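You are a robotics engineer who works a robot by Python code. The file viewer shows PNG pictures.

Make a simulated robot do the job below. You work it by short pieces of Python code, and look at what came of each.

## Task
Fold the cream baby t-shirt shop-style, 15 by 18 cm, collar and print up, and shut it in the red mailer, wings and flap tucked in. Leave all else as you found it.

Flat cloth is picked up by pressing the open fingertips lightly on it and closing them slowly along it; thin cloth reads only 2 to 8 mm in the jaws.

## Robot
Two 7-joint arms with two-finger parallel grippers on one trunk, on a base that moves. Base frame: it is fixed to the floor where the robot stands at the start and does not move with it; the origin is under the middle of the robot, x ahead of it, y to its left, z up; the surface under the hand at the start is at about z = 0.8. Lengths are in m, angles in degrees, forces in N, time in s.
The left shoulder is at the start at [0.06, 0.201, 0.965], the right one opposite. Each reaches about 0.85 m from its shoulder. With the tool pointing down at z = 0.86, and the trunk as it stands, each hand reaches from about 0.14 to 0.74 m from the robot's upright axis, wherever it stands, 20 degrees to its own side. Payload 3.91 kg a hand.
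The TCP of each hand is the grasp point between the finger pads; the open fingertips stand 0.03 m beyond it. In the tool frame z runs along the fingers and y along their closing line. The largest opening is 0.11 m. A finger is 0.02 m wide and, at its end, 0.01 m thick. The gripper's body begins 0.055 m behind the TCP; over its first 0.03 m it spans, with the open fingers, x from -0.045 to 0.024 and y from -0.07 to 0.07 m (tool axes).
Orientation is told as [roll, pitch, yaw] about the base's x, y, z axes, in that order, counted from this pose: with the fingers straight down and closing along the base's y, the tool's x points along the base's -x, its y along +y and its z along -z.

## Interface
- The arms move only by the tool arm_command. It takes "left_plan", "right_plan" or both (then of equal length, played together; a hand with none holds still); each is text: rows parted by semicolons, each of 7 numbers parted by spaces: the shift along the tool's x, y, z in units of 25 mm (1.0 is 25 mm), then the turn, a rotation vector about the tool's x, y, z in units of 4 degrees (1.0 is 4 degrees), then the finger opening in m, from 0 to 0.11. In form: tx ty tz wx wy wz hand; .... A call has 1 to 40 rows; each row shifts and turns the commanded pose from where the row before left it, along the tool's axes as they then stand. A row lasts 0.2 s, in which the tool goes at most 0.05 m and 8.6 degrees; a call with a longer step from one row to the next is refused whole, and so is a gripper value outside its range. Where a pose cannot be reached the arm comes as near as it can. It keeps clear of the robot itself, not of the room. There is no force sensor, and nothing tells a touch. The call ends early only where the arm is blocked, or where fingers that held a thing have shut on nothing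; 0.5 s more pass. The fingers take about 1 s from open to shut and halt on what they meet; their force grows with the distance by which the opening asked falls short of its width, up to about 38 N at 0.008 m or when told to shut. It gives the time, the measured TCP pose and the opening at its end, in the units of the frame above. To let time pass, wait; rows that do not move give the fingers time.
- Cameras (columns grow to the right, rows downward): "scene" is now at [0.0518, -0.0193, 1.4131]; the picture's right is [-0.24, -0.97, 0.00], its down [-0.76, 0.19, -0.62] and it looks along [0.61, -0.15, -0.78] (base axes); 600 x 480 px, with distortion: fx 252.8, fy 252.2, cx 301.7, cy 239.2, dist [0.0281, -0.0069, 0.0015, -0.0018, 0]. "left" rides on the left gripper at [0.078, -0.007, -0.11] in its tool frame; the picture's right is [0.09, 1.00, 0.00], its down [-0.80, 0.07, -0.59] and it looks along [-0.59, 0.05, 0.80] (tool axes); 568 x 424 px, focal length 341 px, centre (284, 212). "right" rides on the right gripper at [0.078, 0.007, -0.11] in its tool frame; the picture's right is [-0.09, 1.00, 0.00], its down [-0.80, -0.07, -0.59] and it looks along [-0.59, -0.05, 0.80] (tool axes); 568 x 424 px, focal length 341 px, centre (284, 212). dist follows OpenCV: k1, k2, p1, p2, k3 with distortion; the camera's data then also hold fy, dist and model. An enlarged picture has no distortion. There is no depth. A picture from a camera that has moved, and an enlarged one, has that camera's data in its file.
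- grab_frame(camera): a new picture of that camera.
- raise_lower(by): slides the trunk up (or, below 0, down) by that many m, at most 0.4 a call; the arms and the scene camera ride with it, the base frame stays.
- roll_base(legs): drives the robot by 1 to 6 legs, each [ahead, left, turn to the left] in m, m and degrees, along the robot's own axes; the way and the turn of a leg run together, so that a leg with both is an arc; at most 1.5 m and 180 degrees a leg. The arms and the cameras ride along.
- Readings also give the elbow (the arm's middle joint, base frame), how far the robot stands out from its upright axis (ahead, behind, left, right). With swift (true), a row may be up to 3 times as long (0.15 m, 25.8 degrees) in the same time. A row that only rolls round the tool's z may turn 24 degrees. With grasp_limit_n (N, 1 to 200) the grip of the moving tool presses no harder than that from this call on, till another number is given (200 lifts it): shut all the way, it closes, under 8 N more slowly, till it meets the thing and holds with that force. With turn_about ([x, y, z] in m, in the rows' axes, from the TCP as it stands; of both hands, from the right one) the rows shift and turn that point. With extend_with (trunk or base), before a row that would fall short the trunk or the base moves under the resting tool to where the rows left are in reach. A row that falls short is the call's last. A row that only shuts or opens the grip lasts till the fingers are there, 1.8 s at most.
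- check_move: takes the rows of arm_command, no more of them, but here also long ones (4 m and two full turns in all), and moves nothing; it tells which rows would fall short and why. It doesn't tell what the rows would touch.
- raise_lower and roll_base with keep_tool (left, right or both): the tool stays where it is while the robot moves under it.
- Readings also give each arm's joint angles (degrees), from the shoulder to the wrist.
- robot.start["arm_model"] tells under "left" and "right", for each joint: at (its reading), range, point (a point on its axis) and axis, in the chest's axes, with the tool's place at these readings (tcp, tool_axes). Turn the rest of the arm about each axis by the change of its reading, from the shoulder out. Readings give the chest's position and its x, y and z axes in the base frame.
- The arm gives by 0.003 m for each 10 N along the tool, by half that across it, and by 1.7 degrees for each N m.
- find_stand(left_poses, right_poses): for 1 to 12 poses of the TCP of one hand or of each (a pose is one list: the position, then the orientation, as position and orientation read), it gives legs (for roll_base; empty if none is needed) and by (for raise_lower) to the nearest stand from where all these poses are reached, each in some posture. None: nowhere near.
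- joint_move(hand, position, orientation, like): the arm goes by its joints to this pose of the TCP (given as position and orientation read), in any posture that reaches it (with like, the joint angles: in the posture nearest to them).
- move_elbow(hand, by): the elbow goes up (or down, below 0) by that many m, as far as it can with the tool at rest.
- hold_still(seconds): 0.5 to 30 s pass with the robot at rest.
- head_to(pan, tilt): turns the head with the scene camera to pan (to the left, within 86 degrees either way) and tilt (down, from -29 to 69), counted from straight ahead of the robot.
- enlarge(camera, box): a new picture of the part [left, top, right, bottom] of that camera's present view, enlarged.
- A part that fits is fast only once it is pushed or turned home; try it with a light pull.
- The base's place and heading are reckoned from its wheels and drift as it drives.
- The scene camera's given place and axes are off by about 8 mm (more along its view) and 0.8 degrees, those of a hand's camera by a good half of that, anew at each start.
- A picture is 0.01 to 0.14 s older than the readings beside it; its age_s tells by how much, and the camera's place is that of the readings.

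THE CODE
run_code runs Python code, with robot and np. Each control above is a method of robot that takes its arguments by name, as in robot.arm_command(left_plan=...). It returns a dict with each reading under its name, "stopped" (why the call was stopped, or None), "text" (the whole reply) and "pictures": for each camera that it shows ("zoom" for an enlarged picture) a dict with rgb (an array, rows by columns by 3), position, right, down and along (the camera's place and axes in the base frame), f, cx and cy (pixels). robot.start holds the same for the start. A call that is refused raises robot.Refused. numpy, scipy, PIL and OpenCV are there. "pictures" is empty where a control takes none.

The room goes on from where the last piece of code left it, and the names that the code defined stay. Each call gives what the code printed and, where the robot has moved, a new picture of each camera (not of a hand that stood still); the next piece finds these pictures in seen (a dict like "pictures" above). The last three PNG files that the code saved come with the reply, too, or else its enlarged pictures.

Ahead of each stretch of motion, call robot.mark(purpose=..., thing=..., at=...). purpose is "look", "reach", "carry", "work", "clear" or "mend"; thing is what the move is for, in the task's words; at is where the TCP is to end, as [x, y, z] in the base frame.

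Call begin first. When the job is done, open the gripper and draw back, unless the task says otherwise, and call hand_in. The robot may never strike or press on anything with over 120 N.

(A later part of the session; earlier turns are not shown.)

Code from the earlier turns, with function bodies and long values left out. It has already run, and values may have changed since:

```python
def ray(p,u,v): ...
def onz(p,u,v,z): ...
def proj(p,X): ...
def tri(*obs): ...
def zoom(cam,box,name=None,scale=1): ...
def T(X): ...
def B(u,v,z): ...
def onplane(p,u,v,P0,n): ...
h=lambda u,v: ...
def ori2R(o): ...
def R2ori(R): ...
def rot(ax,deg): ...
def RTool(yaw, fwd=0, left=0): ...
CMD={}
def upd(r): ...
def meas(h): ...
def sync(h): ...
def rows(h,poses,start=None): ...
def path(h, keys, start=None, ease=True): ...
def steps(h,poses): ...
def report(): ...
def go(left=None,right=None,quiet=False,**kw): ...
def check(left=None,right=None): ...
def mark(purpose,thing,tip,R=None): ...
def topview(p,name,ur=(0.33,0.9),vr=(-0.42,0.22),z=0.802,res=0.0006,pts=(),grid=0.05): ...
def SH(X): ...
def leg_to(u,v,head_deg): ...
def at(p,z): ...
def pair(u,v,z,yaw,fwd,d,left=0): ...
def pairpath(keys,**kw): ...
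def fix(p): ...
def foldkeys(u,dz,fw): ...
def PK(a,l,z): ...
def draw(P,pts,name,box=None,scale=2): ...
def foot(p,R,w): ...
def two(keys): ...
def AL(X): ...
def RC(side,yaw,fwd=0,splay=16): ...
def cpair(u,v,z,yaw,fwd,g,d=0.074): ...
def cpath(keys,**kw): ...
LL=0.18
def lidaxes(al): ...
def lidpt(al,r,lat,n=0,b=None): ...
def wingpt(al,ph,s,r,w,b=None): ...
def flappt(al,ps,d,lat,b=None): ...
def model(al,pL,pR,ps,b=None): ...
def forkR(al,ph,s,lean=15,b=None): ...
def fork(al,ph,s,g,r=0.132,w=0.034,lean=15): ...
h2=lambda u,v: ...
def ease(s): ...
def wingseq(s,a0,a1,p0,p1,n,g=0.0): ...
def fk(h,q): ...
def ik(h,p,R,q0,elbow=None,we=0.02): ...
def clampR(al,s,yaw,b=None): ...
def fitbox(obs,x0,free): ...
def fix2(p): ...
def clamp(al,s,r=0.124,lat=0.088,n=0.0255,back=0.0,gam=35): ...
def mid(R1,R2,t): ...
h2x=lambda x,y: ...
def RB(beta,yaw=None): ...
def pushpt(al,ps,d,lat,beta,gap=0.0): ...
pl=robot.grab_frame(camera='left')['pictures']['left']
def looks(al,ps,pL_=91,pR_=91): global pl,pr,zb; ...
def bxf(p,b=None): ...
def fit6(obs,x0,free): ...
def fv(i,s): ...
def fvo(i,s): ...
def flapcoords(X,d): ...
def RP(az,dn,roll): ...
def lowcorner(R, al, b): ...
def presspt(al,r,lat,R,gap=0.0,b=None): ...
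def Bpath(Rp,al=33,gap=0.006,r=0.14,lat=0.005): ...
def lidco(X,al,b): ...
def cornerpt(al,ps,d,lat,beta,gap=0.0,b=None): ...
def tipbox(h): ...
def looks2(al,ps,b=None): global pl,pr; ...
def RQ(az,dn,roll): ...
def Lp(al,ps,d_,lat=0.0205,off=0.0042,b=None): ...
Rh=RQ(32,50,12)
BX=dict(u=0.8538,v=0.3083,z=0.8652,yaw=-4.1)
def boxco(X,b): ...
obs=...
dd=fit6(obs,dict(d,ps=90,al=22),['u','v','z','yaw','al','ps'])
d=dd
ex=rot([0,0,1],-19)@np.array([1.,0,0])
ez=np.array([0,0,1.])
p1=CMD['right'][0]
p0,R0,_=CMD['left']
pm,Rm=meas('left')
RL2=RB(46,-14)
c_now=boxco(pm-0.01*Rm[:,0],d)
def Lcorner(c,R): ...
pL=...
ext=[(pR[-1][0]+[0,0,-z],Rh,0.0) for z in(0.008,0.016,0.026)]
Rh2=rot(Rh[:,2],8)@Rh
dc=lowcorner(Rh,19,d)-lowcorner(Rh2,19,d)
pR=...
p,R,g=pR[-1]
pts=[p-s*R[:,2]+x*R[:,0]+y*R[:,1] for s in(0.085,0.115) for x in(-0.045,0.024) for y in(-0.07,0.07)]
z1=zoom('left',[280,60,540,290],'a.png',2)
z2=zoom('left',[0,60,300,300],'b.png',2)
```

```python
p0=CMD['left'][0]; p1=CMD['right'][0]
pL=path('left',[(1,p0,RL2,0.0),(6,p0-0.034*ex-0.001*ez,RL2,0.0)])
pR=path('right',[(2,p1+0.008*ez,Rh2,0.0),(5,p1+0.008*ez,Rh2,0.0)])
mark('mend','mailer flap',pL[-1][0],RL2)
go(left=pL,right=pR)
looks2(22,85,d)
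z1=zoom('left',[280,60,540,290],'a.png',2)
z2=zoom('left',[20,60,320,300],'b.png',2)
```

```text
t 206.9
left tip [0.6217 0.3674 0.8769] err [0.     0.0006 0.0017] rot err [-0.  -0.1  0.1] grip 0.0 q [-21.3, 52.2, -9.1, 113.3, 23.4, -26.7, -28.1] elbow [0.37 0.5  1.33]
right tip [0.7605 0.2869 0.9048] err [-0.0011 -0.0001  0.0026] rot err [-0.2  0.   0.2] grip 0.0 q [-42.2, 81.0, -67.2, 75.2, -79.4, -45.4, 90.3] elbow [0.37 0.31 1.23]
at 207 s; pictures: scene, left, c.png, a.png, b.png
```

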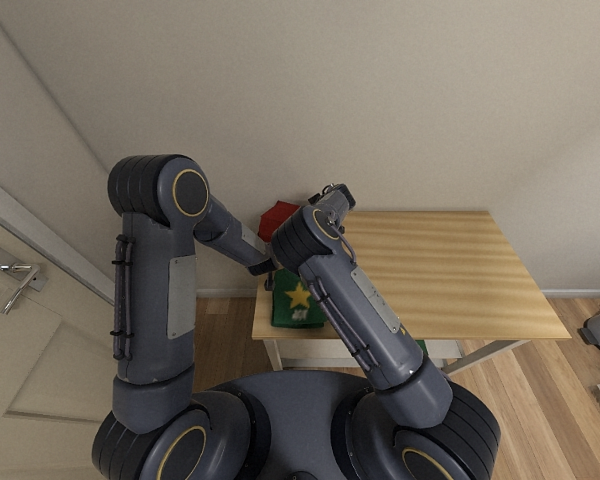

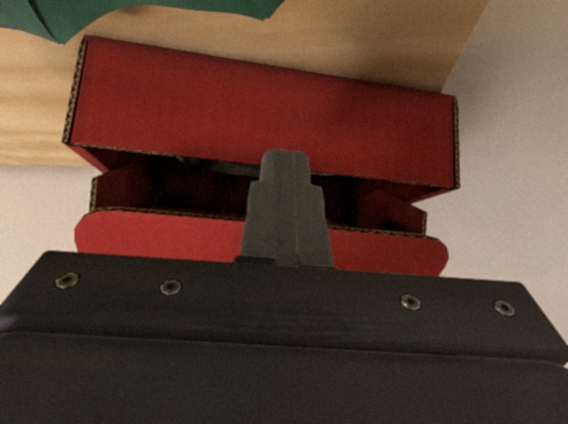

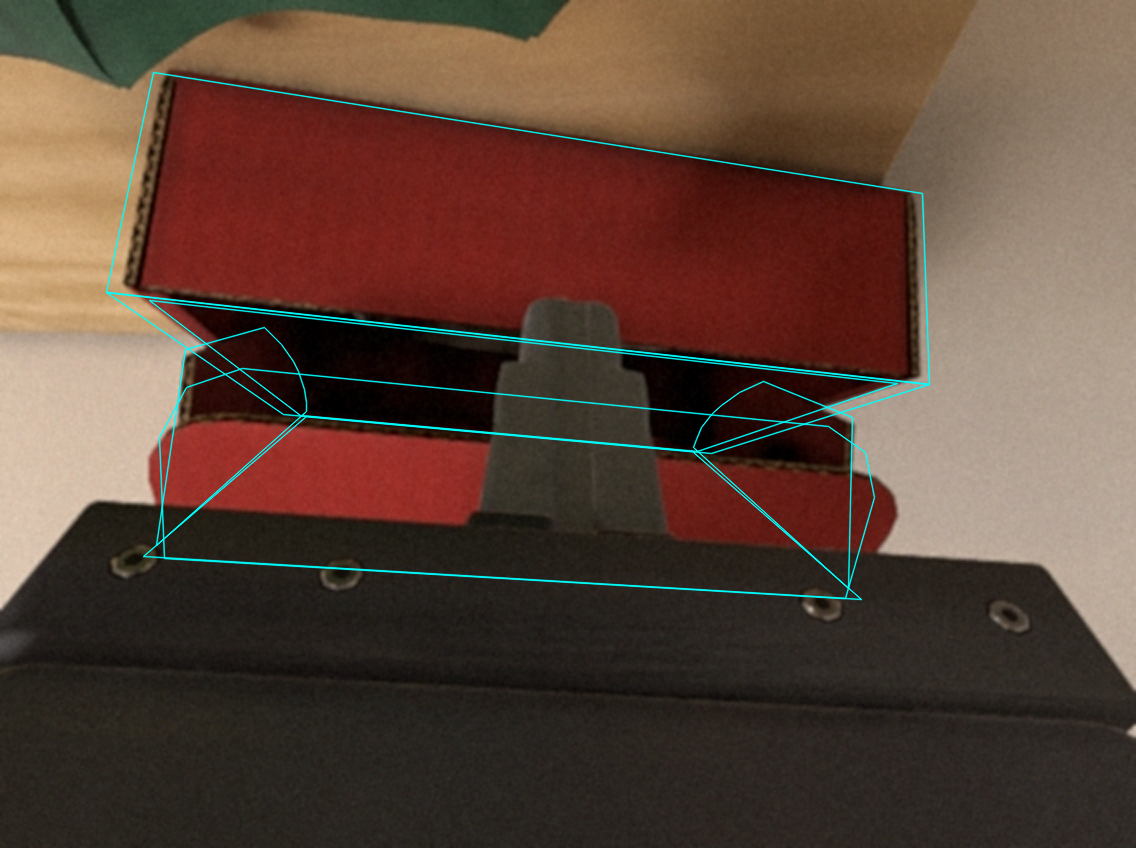

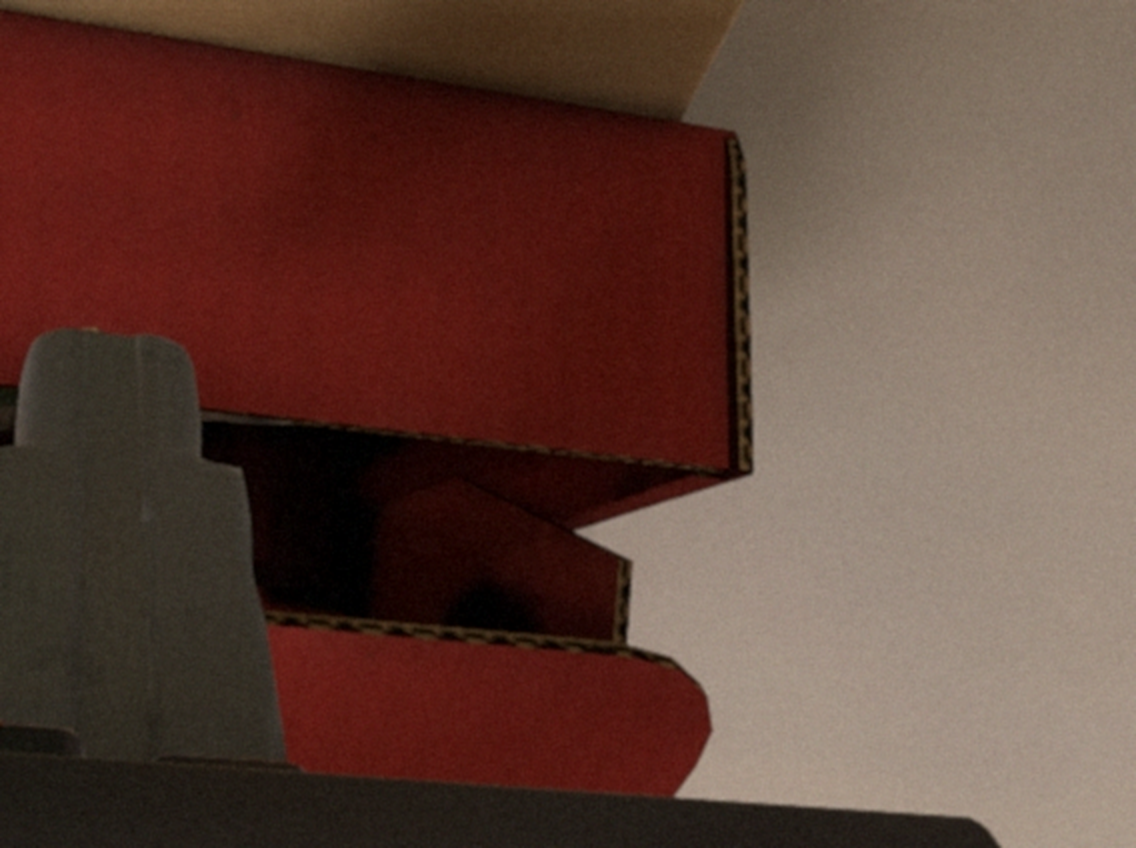

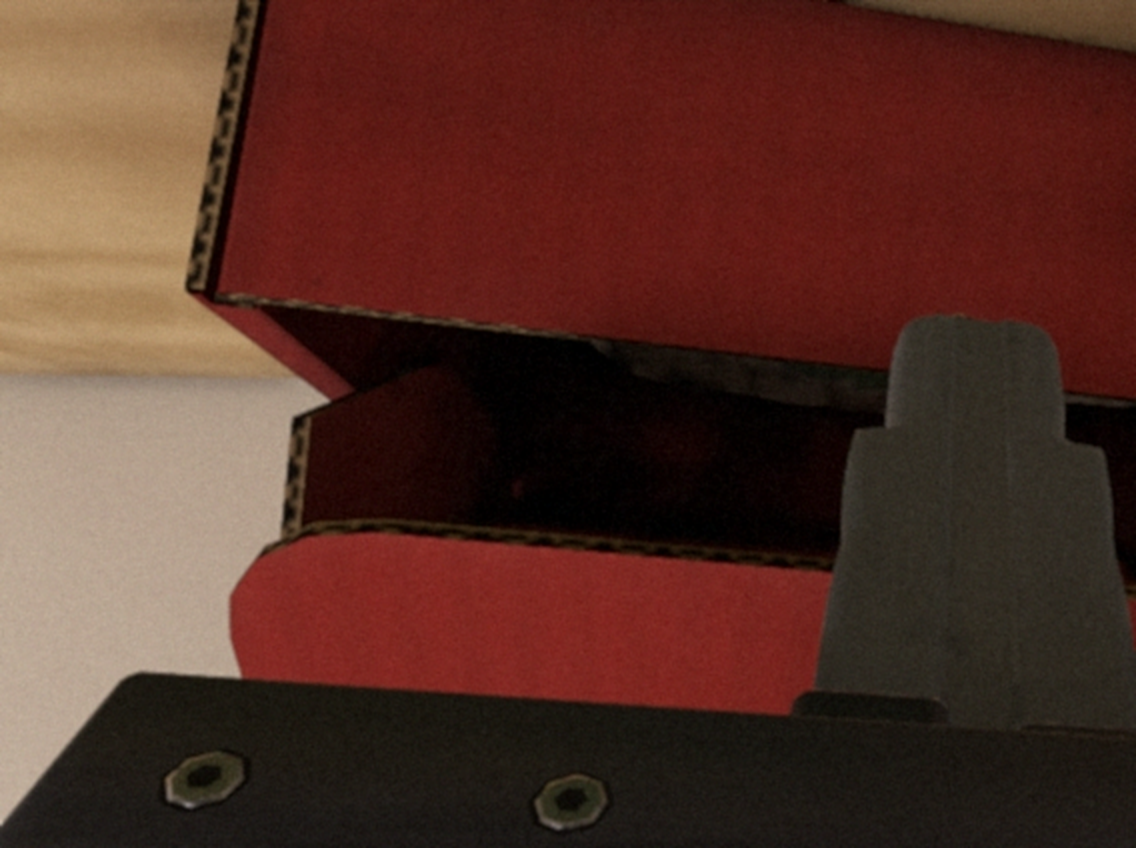

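```python
obs=[]
for i,xy in [(0,(702,770)),(1,(712,729)),(2,(706,693)),(3,(674,666)),(4,(621,655))]: obs.append((z1,fvo(i,1),h2x(*xy)))
for i,xy in [(0,(231,638)),(1,(231,595)),(2,(259,558)),(3,(313,534)),(4,(381,531))]: obs.append((z2,fvo(i,-1),h2x(*xy)))
obs+=[(z1,lambda d,b:bxf((-0.185,0.117,-0.003),b),h2x(752,472)),(z1,lambda d,b:bxf((-0.185,0.1125,-0.0676),b),h2x(731,131)),(z2,lambda d,b:bxf((-0.185,-0.117,-0.003),b),h2x(187,291)),(pl,lambda d,b:bxf((-0.185,-0.1125,-0.0676),b),h2x(172,71)),
 (z1,lambda d,b:wingpt(d['al'],90,1,0.155,0.0535,b),h2x(625,559)),(z2,lambda d,b:wingpt(d['al'],90,-1,0.155,0.0535,b),h2x(302,416))]
dd=fit6(obs,dict(d,ps=62,al=22),['u','v','z','yaw','al','ps'])
p,R=meas('left')
print('flap tip',boxco(flappt(dd['al'],dd['ps'],0.0548,0.0,dd),dd))
for s in(1,-1):
    print(flapcoords(p+s*0.01*R[:,0],dd),boxco(p+s*0.01*R[:,0],dd))
p,R=meas('right'); print(lidco(p+lowcorner(R,18,BX),dd['al'],dd))
looks2(dd['al'],dd['ps'],dd)
z4=zoom('right',[0,0,568,424]); draw(z4,model(dd['al'],90,90,dd['ps'],dd),'a.png')
```

```text
{'u': 0.8314, 'v': 0.2947, 'z': 0.8665, 'yaw': -20.205, 'al': 22.5592, 'ps': 65.6941, 'roll': 0.4447, 'pitch': 0.0144, 'R': 0.0216, 'fl': 0.0548, 'fw': 0.1005, 'pL': 89.8142, 'pR': 88.3338} [-1.  -0.5 -0.2  0.1 -0.3  0.2  0.2  0.3  1.2 -0.  -0.6 -0.3 -0.3 -0.5
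 -0.3 -0.5 -0.7 -0.3 -1.1 -0.4  0.8  1.1 -1.  -0.7 -0.5  0.3  3.3 -0.6
  0.3  1.2 -0.   0.9]
flap tip [-0.2062  0.      0.0316]
[ 0.0908 -0.0049 -0.005 ] [-0.229  -0.0049  0.0033]
[ 0.0708 -0.0033 -0.0046] [-0.2147 -0.0033  0.0172]
[ 0.0803 -0.0333 -0.0016]
at 207 s; pictures: b.png, c.png, a.png
```

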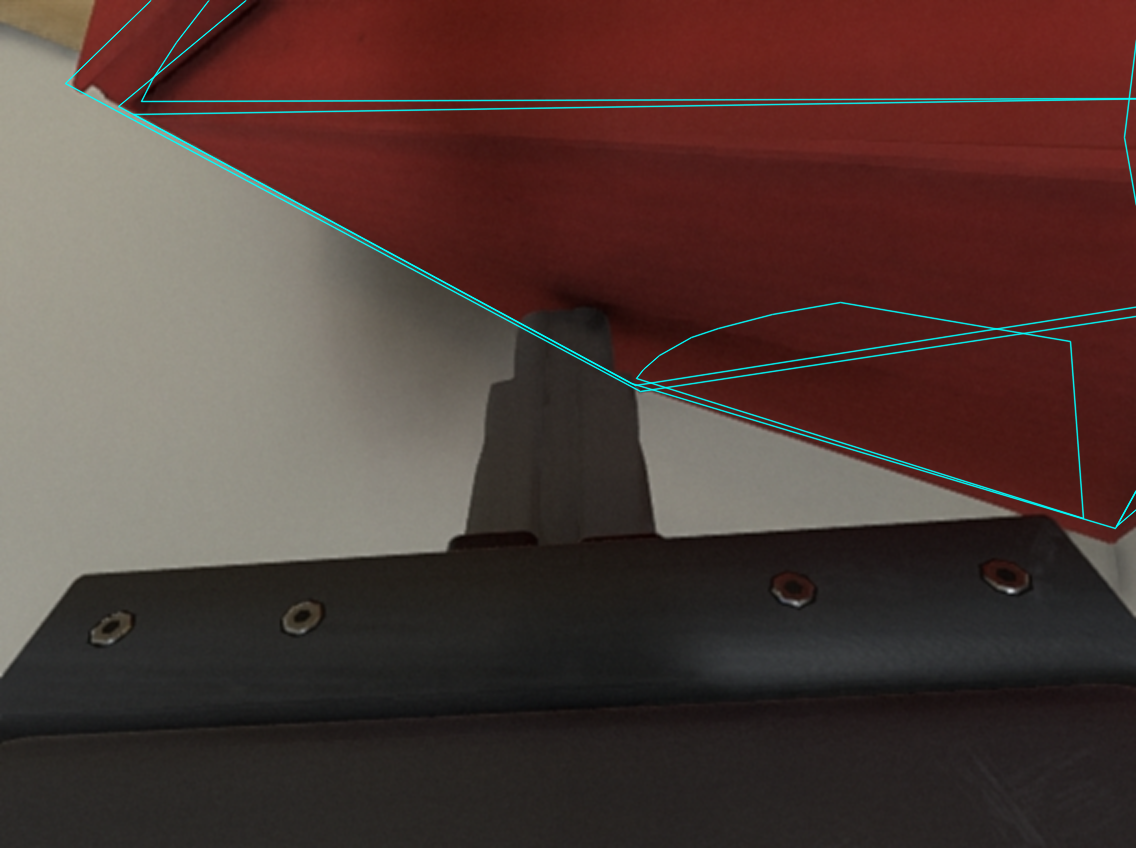

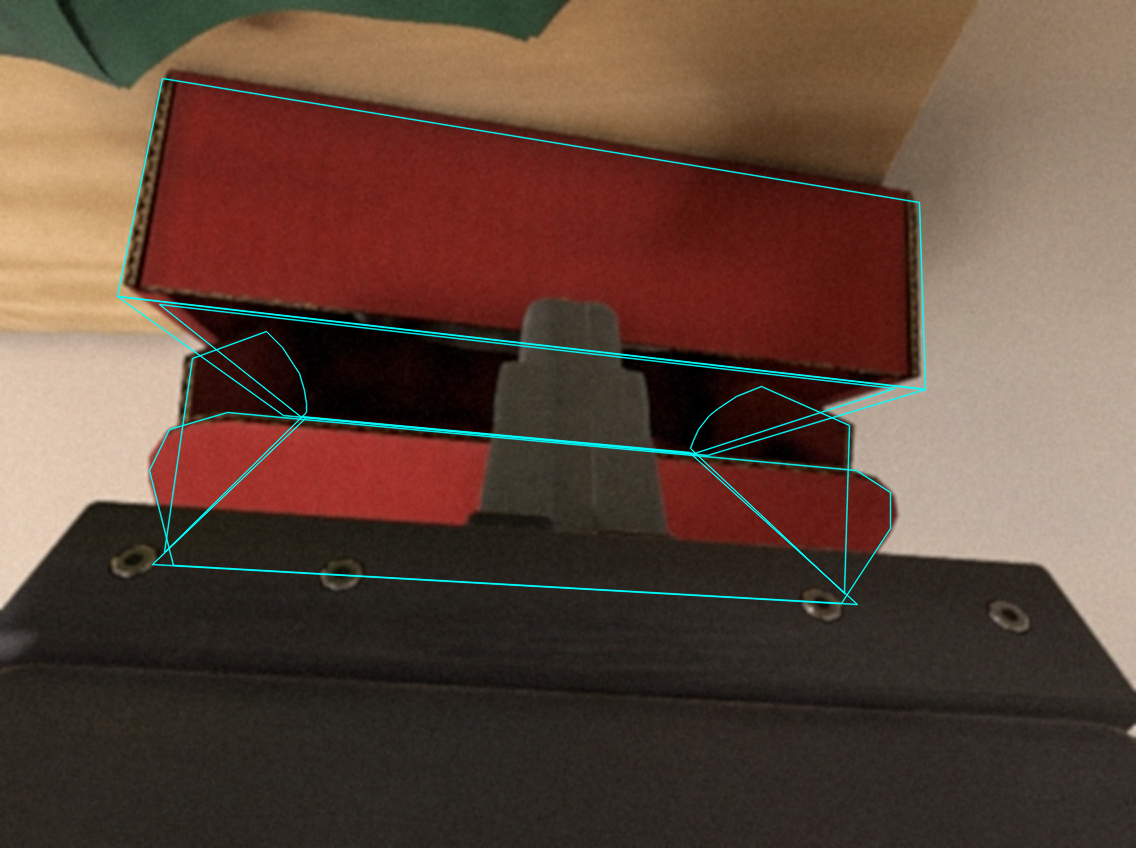

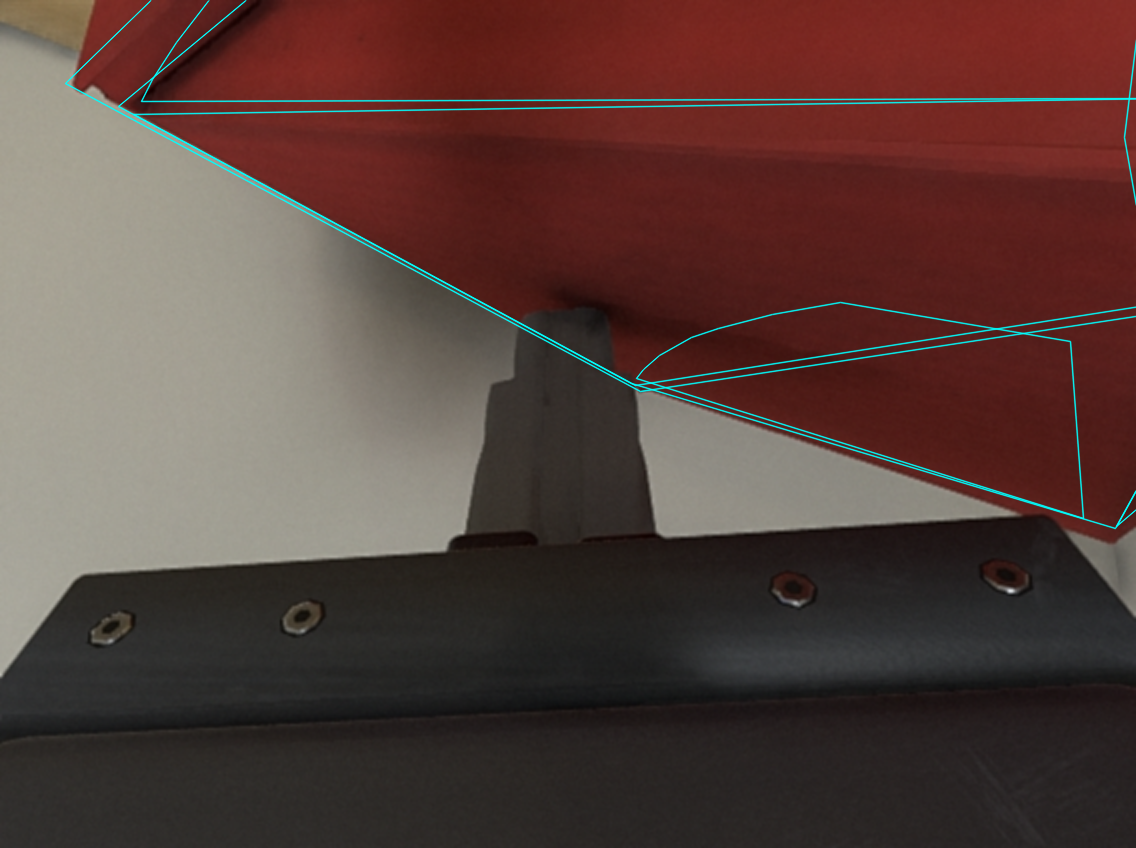

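```python
d=dd
ex=rot([0,0,1],d['yaw'])@np.array([1.,0,0]); ey=rot([0,0,1],d['yaw'])@np.array([0,1.,0])
p0,R0,_=CMD['left']; p1=CMD['right'][0]
bias=np.array([0.0007,-0.0006,-0.0017])
def Lf(al,ps,d_,off,lat=-0.003,R=None):
    R=RL2 if R is None else R
    o=flappt(al,0,0,0,d); m=flappt(al,ps-90,1,0,d)-o
    return flappt(al,ps,d_,lat,d)+m*off+0.01*R[:,0]+bias
k=[(2,Lf(20.5,66,0.065,0.013),RL2,0.0),(2,Lf(20.5,66,0.053,0.014),RL2,0.0),(2,Lf(20.5,66,0.042,0.009),RL2,0.0)]
pL1=path('left',k)
pR1=path('right',[(6,p1-0.001*ex-0.0042*ez,Rh2,0.0)])
mark('reach','mailer flap',pL1[-1][0],RL2)
go(left=pL1,right=pR1)
looks2(20.5,66,d)
```

```text
t 208.5
left tip [0.6318 0.3644 0.8985] err [-0.0003  0.0011  0.0012] rot err [ 0.1 -0.   0.2] grip 0.0 q [-24.5, 49.8, -11.8, 111.6, 26.6, -22.0, -29.9] elbow [0.36 0.49 1.35]
right tip [0.7594 0.2873 0.9021] err [-0.0013  0.      0.0041] rot err [-0.2  0.   0.2] grip 0.0 q [-42.1, 81.2, -67.0, 75.3, -79.1, -45.3, 89.9] elbow [0.37 0.31 1.23]
at 209 s; pictures: scene, left, b.png, c.png
```

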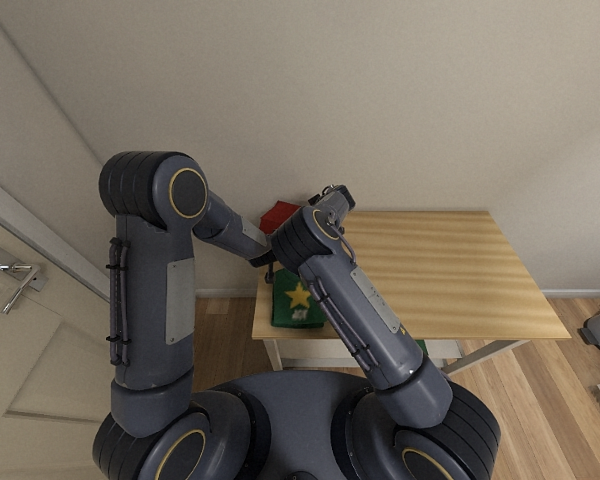

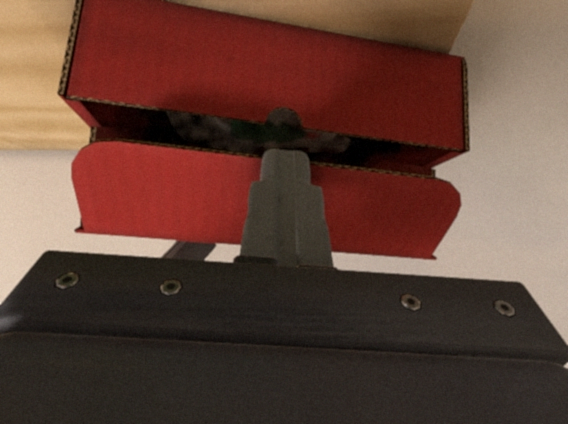

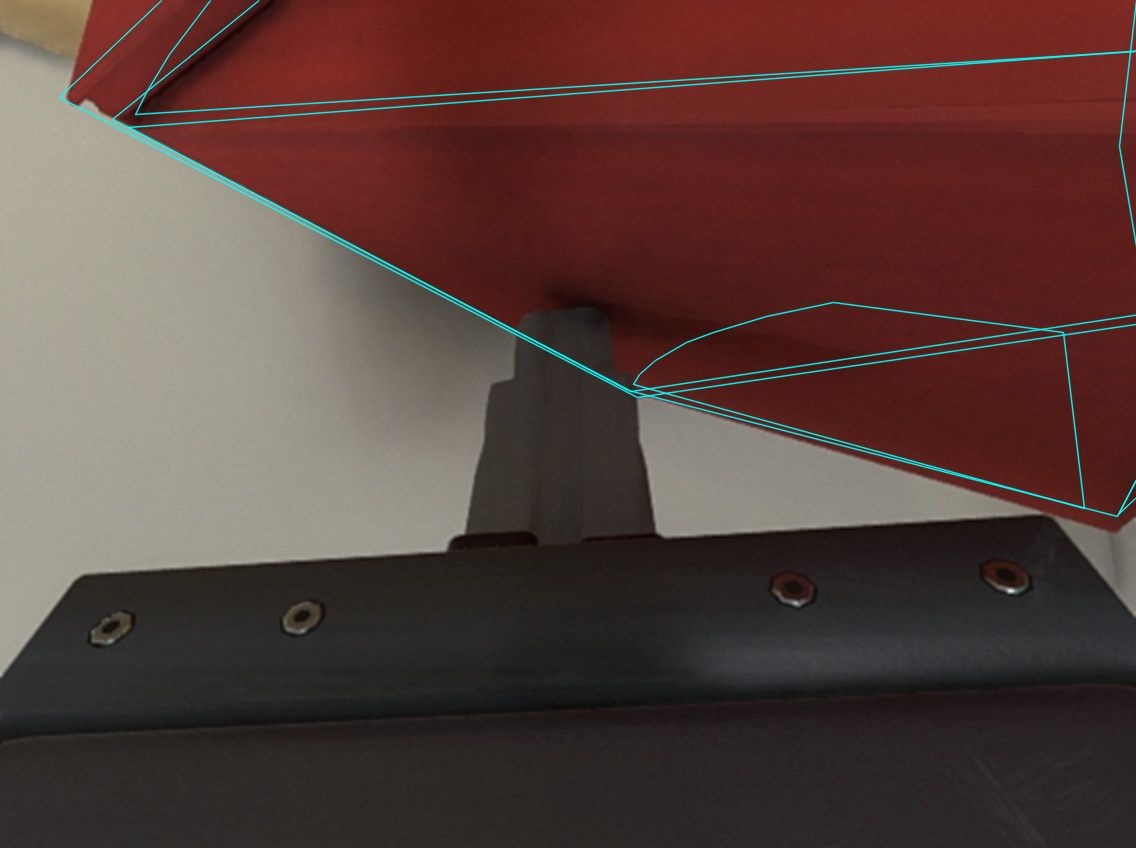

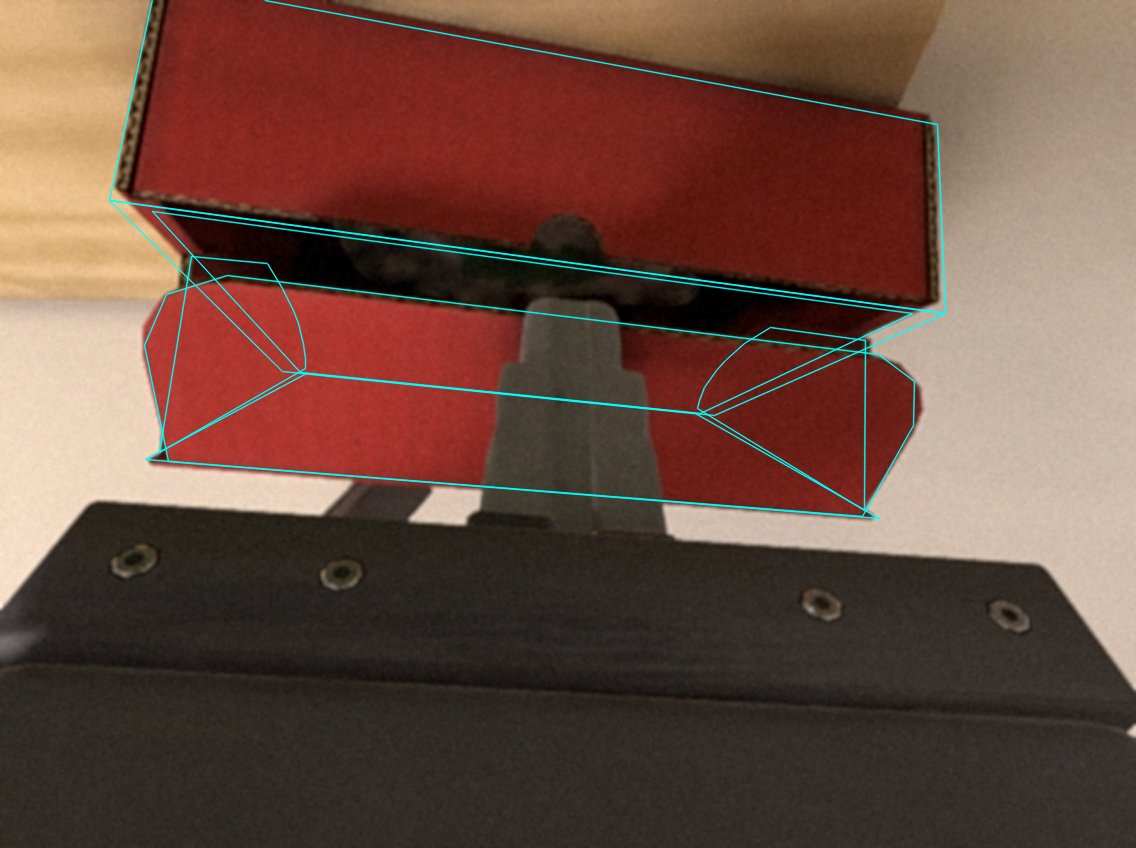

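```python
N=9
ts=[(3*t*t-2*t**3)*0.5+0.5*t for t in np.arange(1,N+1)/N]
p1=CMD['right'][0]
pL=[(Lf(20.5-1.2*t,62+41.5*t,0.0415-0.0075*t,0.0042-0.001*t),RL2,0.0) for t in ts]
pR=[(p1+(-0.0006*ex-0.0022*ez)*t,Rh2,0.0) for t in ts]
print(CMD['left'][0],[l[0].round(4).tolist() for l in pL])
mark('work','mailer flap',pL[-1][0],RL2)
go(left=pL,right=pR)
looks2(19.3,102,d)
z1=zoom('left',[280,60,540,290],'a.png',2)
z2=zoom('left',[20,60,320,300],'b.png',2)
```

```text
[0.6321 0.3634 0.8973] [[0.6356, 0.3621, 0.8949], [0.6379, 0.3613, 0.8927], [0.6408, 0.3602, 0.8904], [0.6442, 0.359, 0.8882], [0.6477, 0.3577, 0.8865], [0.651, 0.3565, 0.8852], [0.6541, 0.3554, 0.8844], [0.6566, 0.3545, 0.8841], [0.6584, 0.3538, 0.8839]]
t 210.8
left tip [0.6571 0.3548 0.8856] err [-0.0013  0.001   0.0017] rot err [0.  0.  0.1] grip 0.0 q [-24.3, 54.0, -12.4, 105.5, 27.3, -19.7, -30.1] elbow [0.37 0.48 1.33]
right tip [0.7589 0.2876 0.8989] err [-0.0012  0.0001  0.0031] rot err [-0.3 -0.   0.1] grip 0.0 q [-42.1, 81.4, -66.7, 75.5, -78.5, -44.9, 89.3] elbow [0.37 0.31 1.23]
at 211 s; pictures: scene, right, left, c.png, a.png, b.png
```

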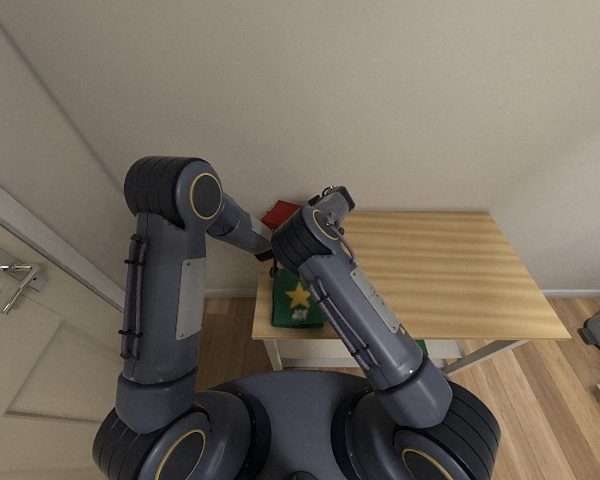

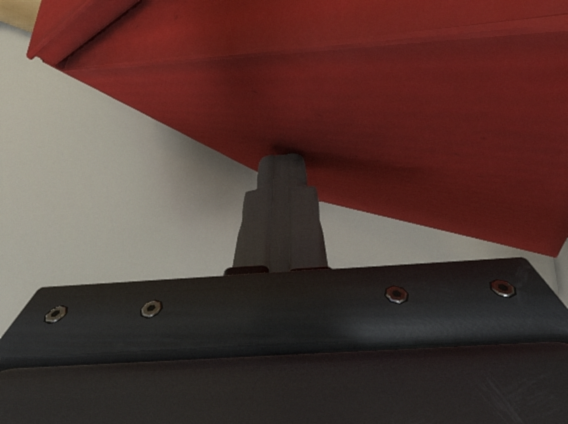

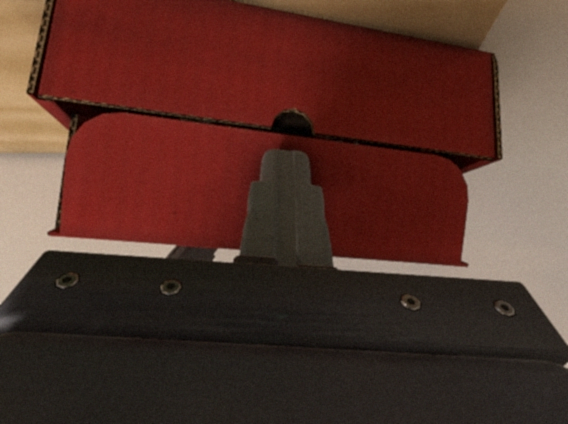

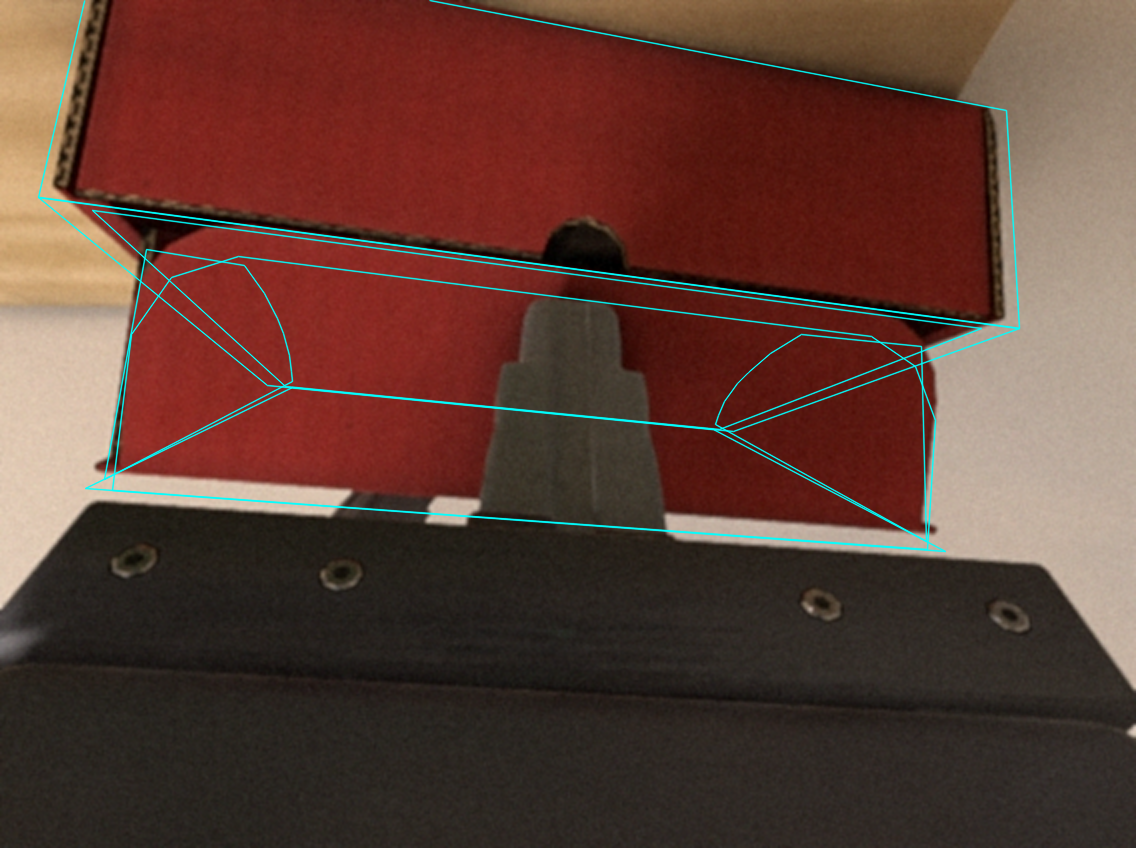

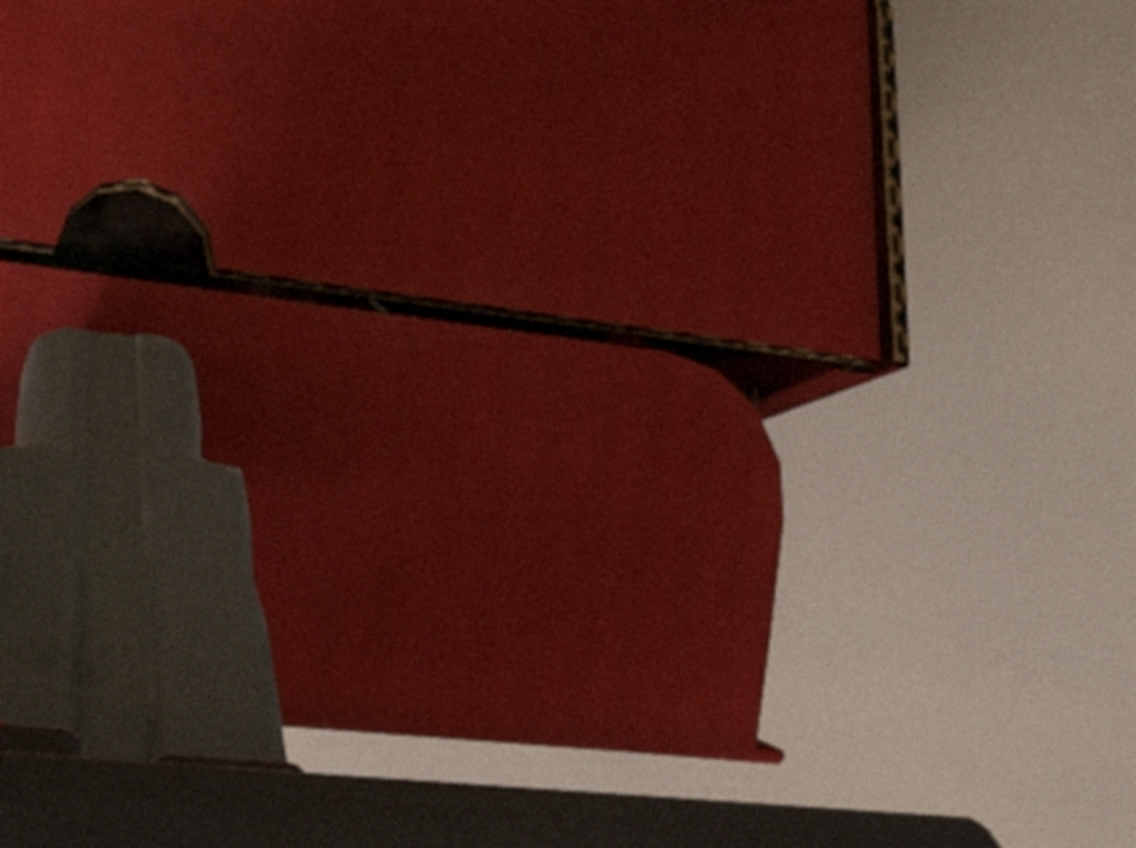

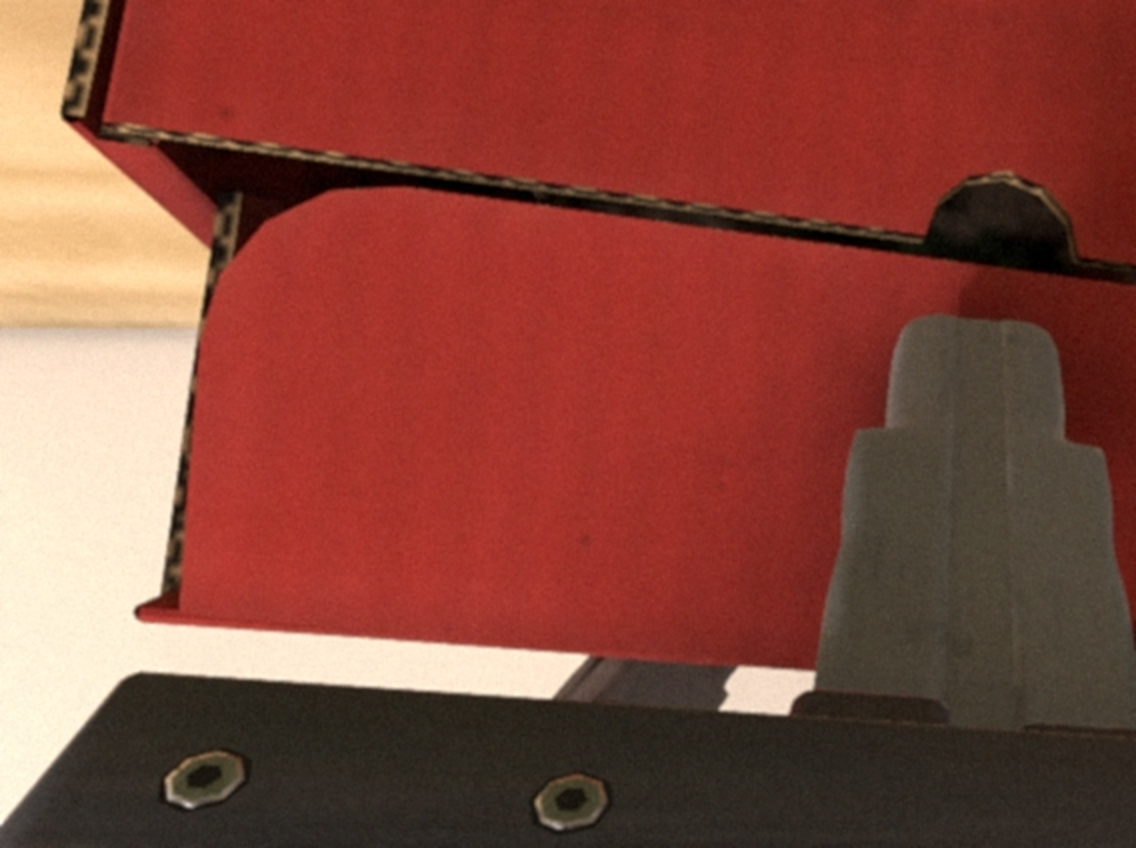

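```python
obs=[(z1,lambda d,b:lidpt(d['al'],LL,0.1065,0,b),h2x(782,756)),(z2,lambda d,b:lidpt(d['al'],LL,-0.1065,0,b),h2x(138,612))]
for i,xy in enumerate([(783,517),(780,464),(759,410),(719,369),(666,351)]): obs.append((z1,fvo(i,1),h2x(*xy)))
for i,xy in enumerate([(201,335),(222,269),(269,218),(336,190),(410,186)]): obs.append((z2,fvo(i,-1),h2x(*xy)))
obs+=[(z1,lambda d,b:bxf((-0.185,0.117,-0.003),b),h2x(908,364)),(pl,lambda d,b:bxf((-0.185,0.1125,-0.0676),b),h2x(988,107)),(z2,lambda d,b:bxf((-0.185,-0.117,-0.003),b),h2x(62,116)),
 (z2,lambda d,b:bxf((-0.185,-0.0125,-0.003),b),h2x(924,237)),(z2,lambda d,b:bxf((-0.185,0.0125,-0.003),b),h2x(1078,257)),
 (z2,lambda d,b:wingpt(d['al'],90,-1,0.155,0.0535,b),h2x(232,193))]
for free in (['u','v','z','yaw','al','ps'],['u','v','z','yaw','roll','pitch','al','ps']):
    dd=fit6(obs,dict(d,ps=100,al=18),free)
    p,R=meas('left')
    print('flap tip',boxco(flappt(dd['al'],dd['ps'],0.0548,0.0,dd),dd))
    for s in(1,-1): print(flapcoords(p+s*0.01*R[:,0],dd),boxco(p+s*0.01*R[:,0],dd))
    p,R=meas('right'); print(lidco(p+lowcorner(R,18,BX),dd['al'],dd))
```

```text
{'u': 0.8338, 'v': 0.2924, 'z': 0.8658, 'yaw': -20.933, 'al': 17.2091, 'ps': 97.4906, 'roll': 0.4447, 'pitch': 0.0144, 'R': 0.0216, 'fl': 0.0548, 'fw': 0.1005, 'pL': 89.8142, 'pR': 88.3338} [ 1.9 -1.7 -1.4 -2.7  0.5  0.7  0.2  0.1 -0.3  0.5 -0.2  1.1  0.2  1.
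  0.1  0.2  0.1  0.5 -0.1  0.6 -0.7  0.5 -1.2  0.5  0.2  0.7 -2.1 -1.2
  0.8  0.  -1.1 -0.1  2.2  0.6  1.1 -0.9]
flap tip [-0.1812 -0.     -0.0008]
[ 0.0436 -0.0056  0.0154] [-0.1945 -0.0056  0.0129]
[ 0.0275 -0.0037  0.0037] [-0.1802 -0.0037  0.0267]
[ 0.0825 -0.0329 -0.0028]
{'u': 0.8333, 'v': 0.2916, 'z': 0.8627, 'yaw': -21.3188, 'al': 17.156, 'ps': 97.3164, 'roll': 0.2711, 'pitch': 1.0732, 'R': 0.0216, 'fl': 0.0548, 'fw': 0.1005, 'pL': 89.8142, 'pR': 88.3338} [ 1.1 -2.1 -0.9 -2.4  0.2  0.6  0.1 -0.  -0.3  0.5 -0.1  1.1  0.4  1.
  0.2  0.4  0.1  0.6 -0.1  0.6 -0.7  0.5 -1.1  0.5 -0.   0.9 -1.3 -1.7
  0.3  0.2 -0.7  0.1  2.5  0.8  0.8 -1.3]
flap tip [-0.1814 -0.     -0.0009]
[ 0.044  -0.006   0.0152] [-0.1945 -0.006   0.0124]
[ 0.0276 -0.0041  0.0038] [-0.1805 -0.0041  0.0265]
[ 0.0831 -0.0325 -0.0044]
at 211 s; pictures: none, as the robot has not moved
```

```python
d=fit6(obs,dict(d,ps=100,al=18),['u','v','z','yaw','al','ps'])
ex=rot([0,0,1],d['yaw'])@np.array([1.,0,0]); ey=rot([0,0,1],d['yaw'])@np.array([0,1.,0])
p0=CMD['left'][0]
pL=path('left',[(3,p0+0.0036*ex+0.0022*ez,RL2,0.0)])
mark('work','mailer flap',pL[-1][0],RL2)
go(left=pL)
looks2(17.5,103,d)
z1=zoom('left',[280,60,540,290],'a.png',2)
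z2=zoom('left',[20,60,320,300],'b.png',2)
```

```text
{'u': 0.8338, 'v': 0.2924, 'z': 0.8658, 'yaw': -20.933, 'al': 17.2091, 'ps': 97.4906, 'roll': 0.4447, 'pitch': 0.0144, 'R': 0.0216, 'fl': 0.0548, 'fw': 0.1005, 'pL': 89.8142, 'pR': 88.3338} [ 1.9 -1.7 -1.4 -2.7  0.5  0.7  0.2  0.1 -0.3  0.5 -0.2  1.1  0.2  1.
  0.1  0.2  0.1  0.5 -0.1  0.6 -0.7  0.5 -1.2  0.5  0.2  0.7 -2.1 -1.2
  0.8  0.  -1.1 -0.1  2.2  0.6  1.1 -0.9]
t 211.6
left tip [0.6601 0.3539 0.8872] err [-0.0016  0.0014  0.0011] rot err [0.  0.1 0.1] grip 0.0 q [-24.7, 54.1, -12.9, 104.8, 27.8, -18.9, -30.3] elbow [0.37 0.48 1.33]
right tip [0.7589 0.2876 0.8988] err [-0.0012  0.0001  0.003 ] rot err [-0.3 -0.   0.1] grip 0.0 q [-42.1, 81.4, -66.7, 75.5, -78.5, -44.9, 89.3] elbow [0.37 0.31 1.23]
at 212 s; pictures: scene, c.png, a.png, b.png
```

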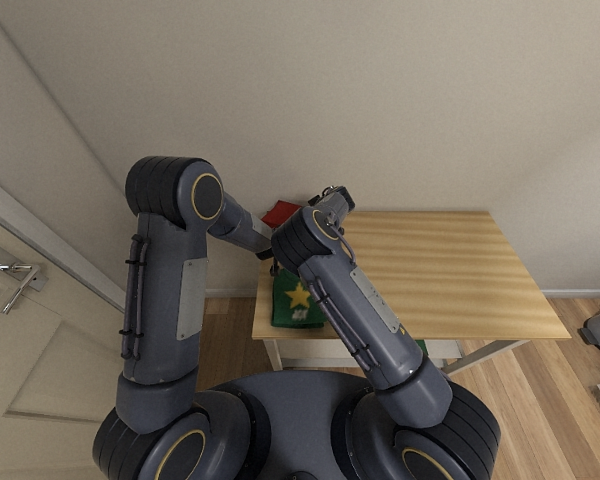

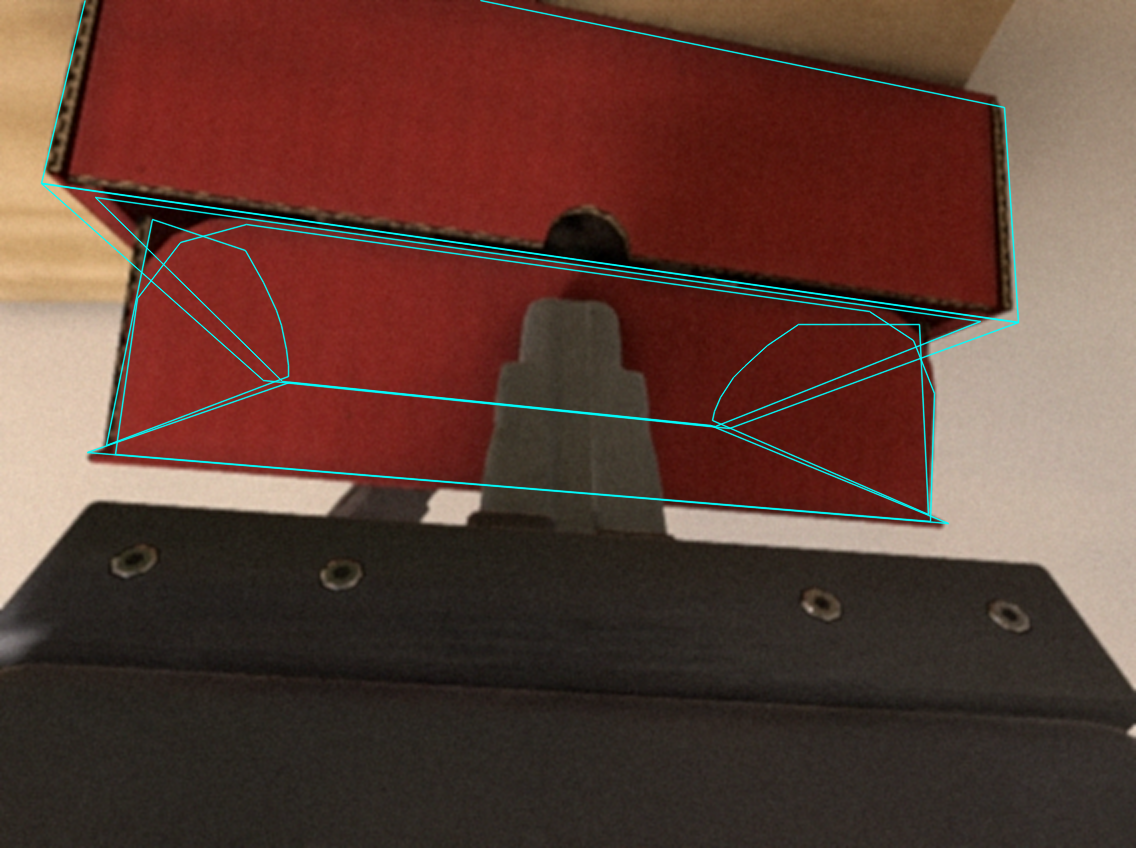

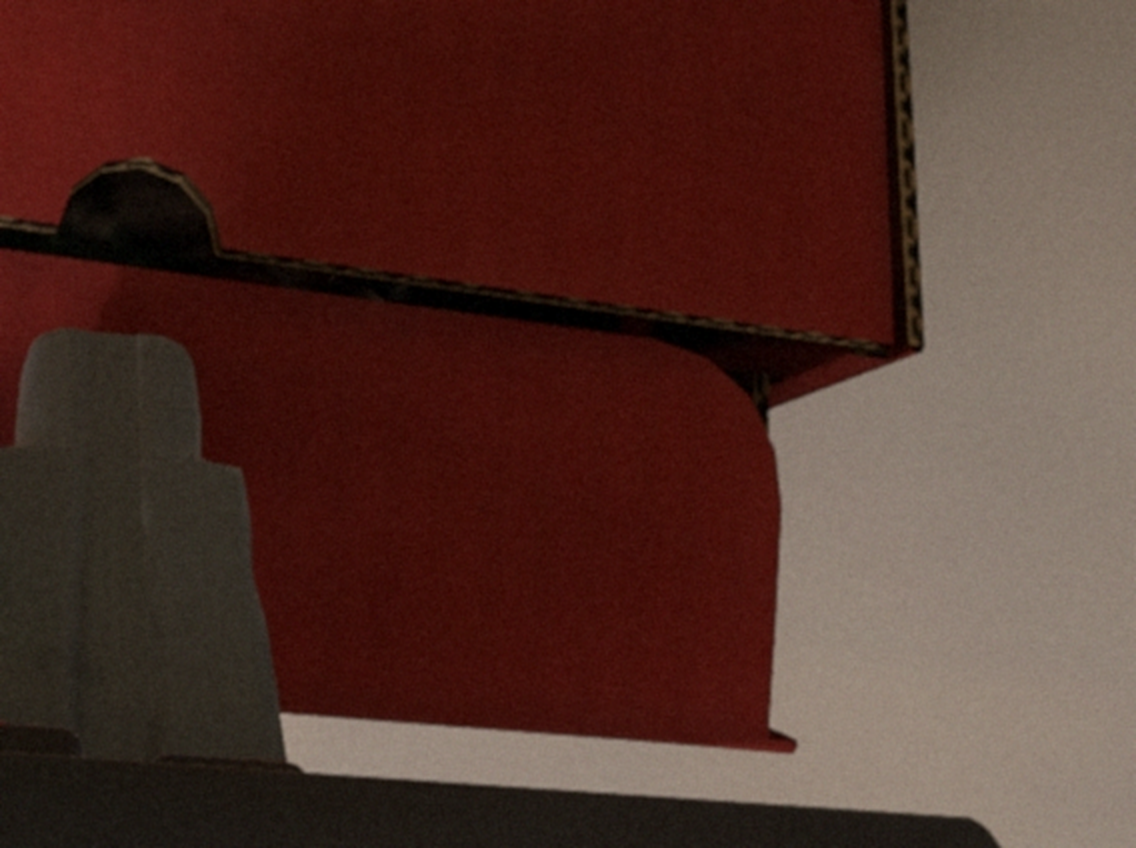

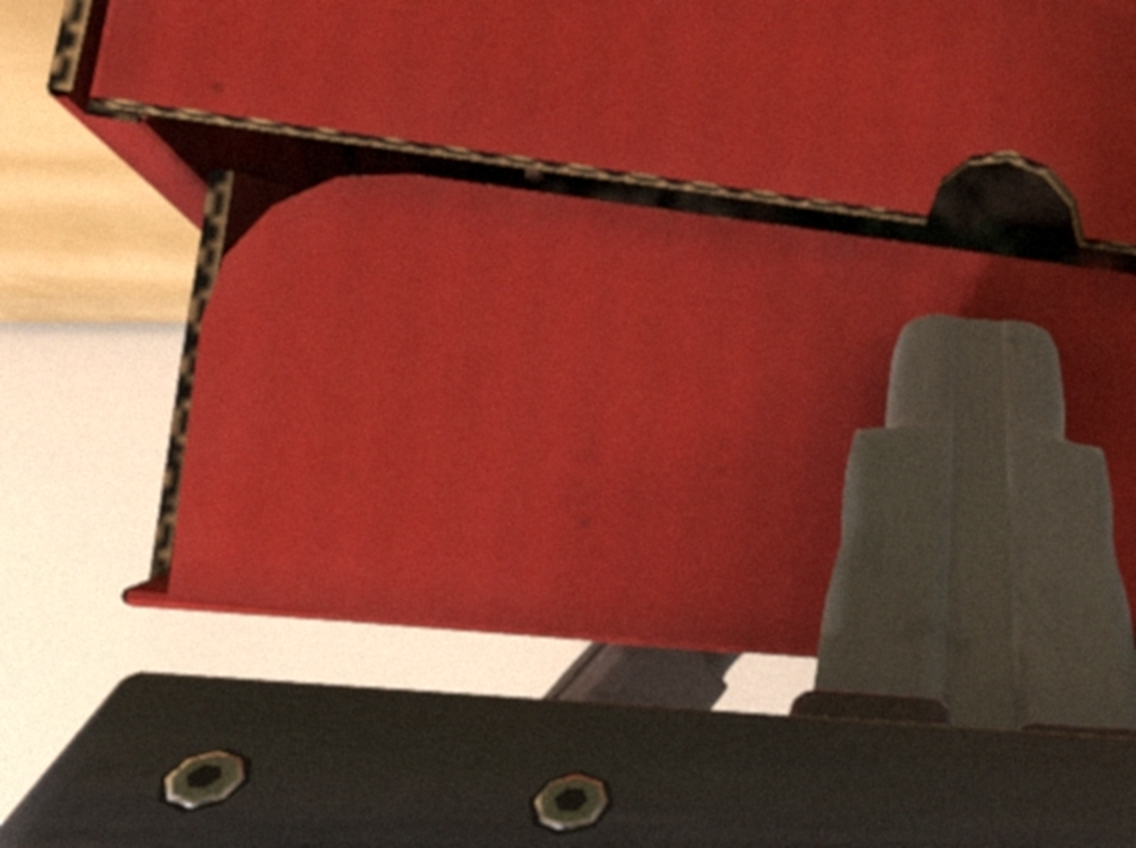

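```python
p0=CMD['left'][0]; p1=CMD['right'][0]
pL=path('left',[(3,p0-0.0002*ex-0.005*ez,RL2,0.0),(3,p0-0.003*ex-0.013*ez,RL2,0.0)])
pR=path('right',[(3,p1-0.001*ex-0.0045*ez,Rh2,0.0),(3,p1-0.002*ex-0.009*ez,Rh2,0.0)])
mark('work','red mailer lid',pR[-1][0],Rh2)
go(left=pL,right=pR)
looks2(11.5,99,d)
z1=zoom('left',[0,20,568,300],'a.png',2)
```

```text
t 213.4
left tip [0.6587 0.3542 0.8748] err [-0.0002  0.0006  0.0017] rot err [0.  0.  0.1] grip 0.0 q [-23.1, 55.6, -11.5, 104.8, 26.2, -21.0, -29.5] elbow [0.38 0.48 1.32]
right tip [0.7574 0.2881 0.8905] err [-0.0008 -0.0001  0.0038] rot err [-0.2 -0.1  0.1] grip 0.0 q [-41.8, 81.9, -65.9, 75.9, -77.2, -44.3, 87.9] elbow [0.37 0.31 1.23]
at 213 s; pictures: scene, right, left, b.png, c.png, a.png
```

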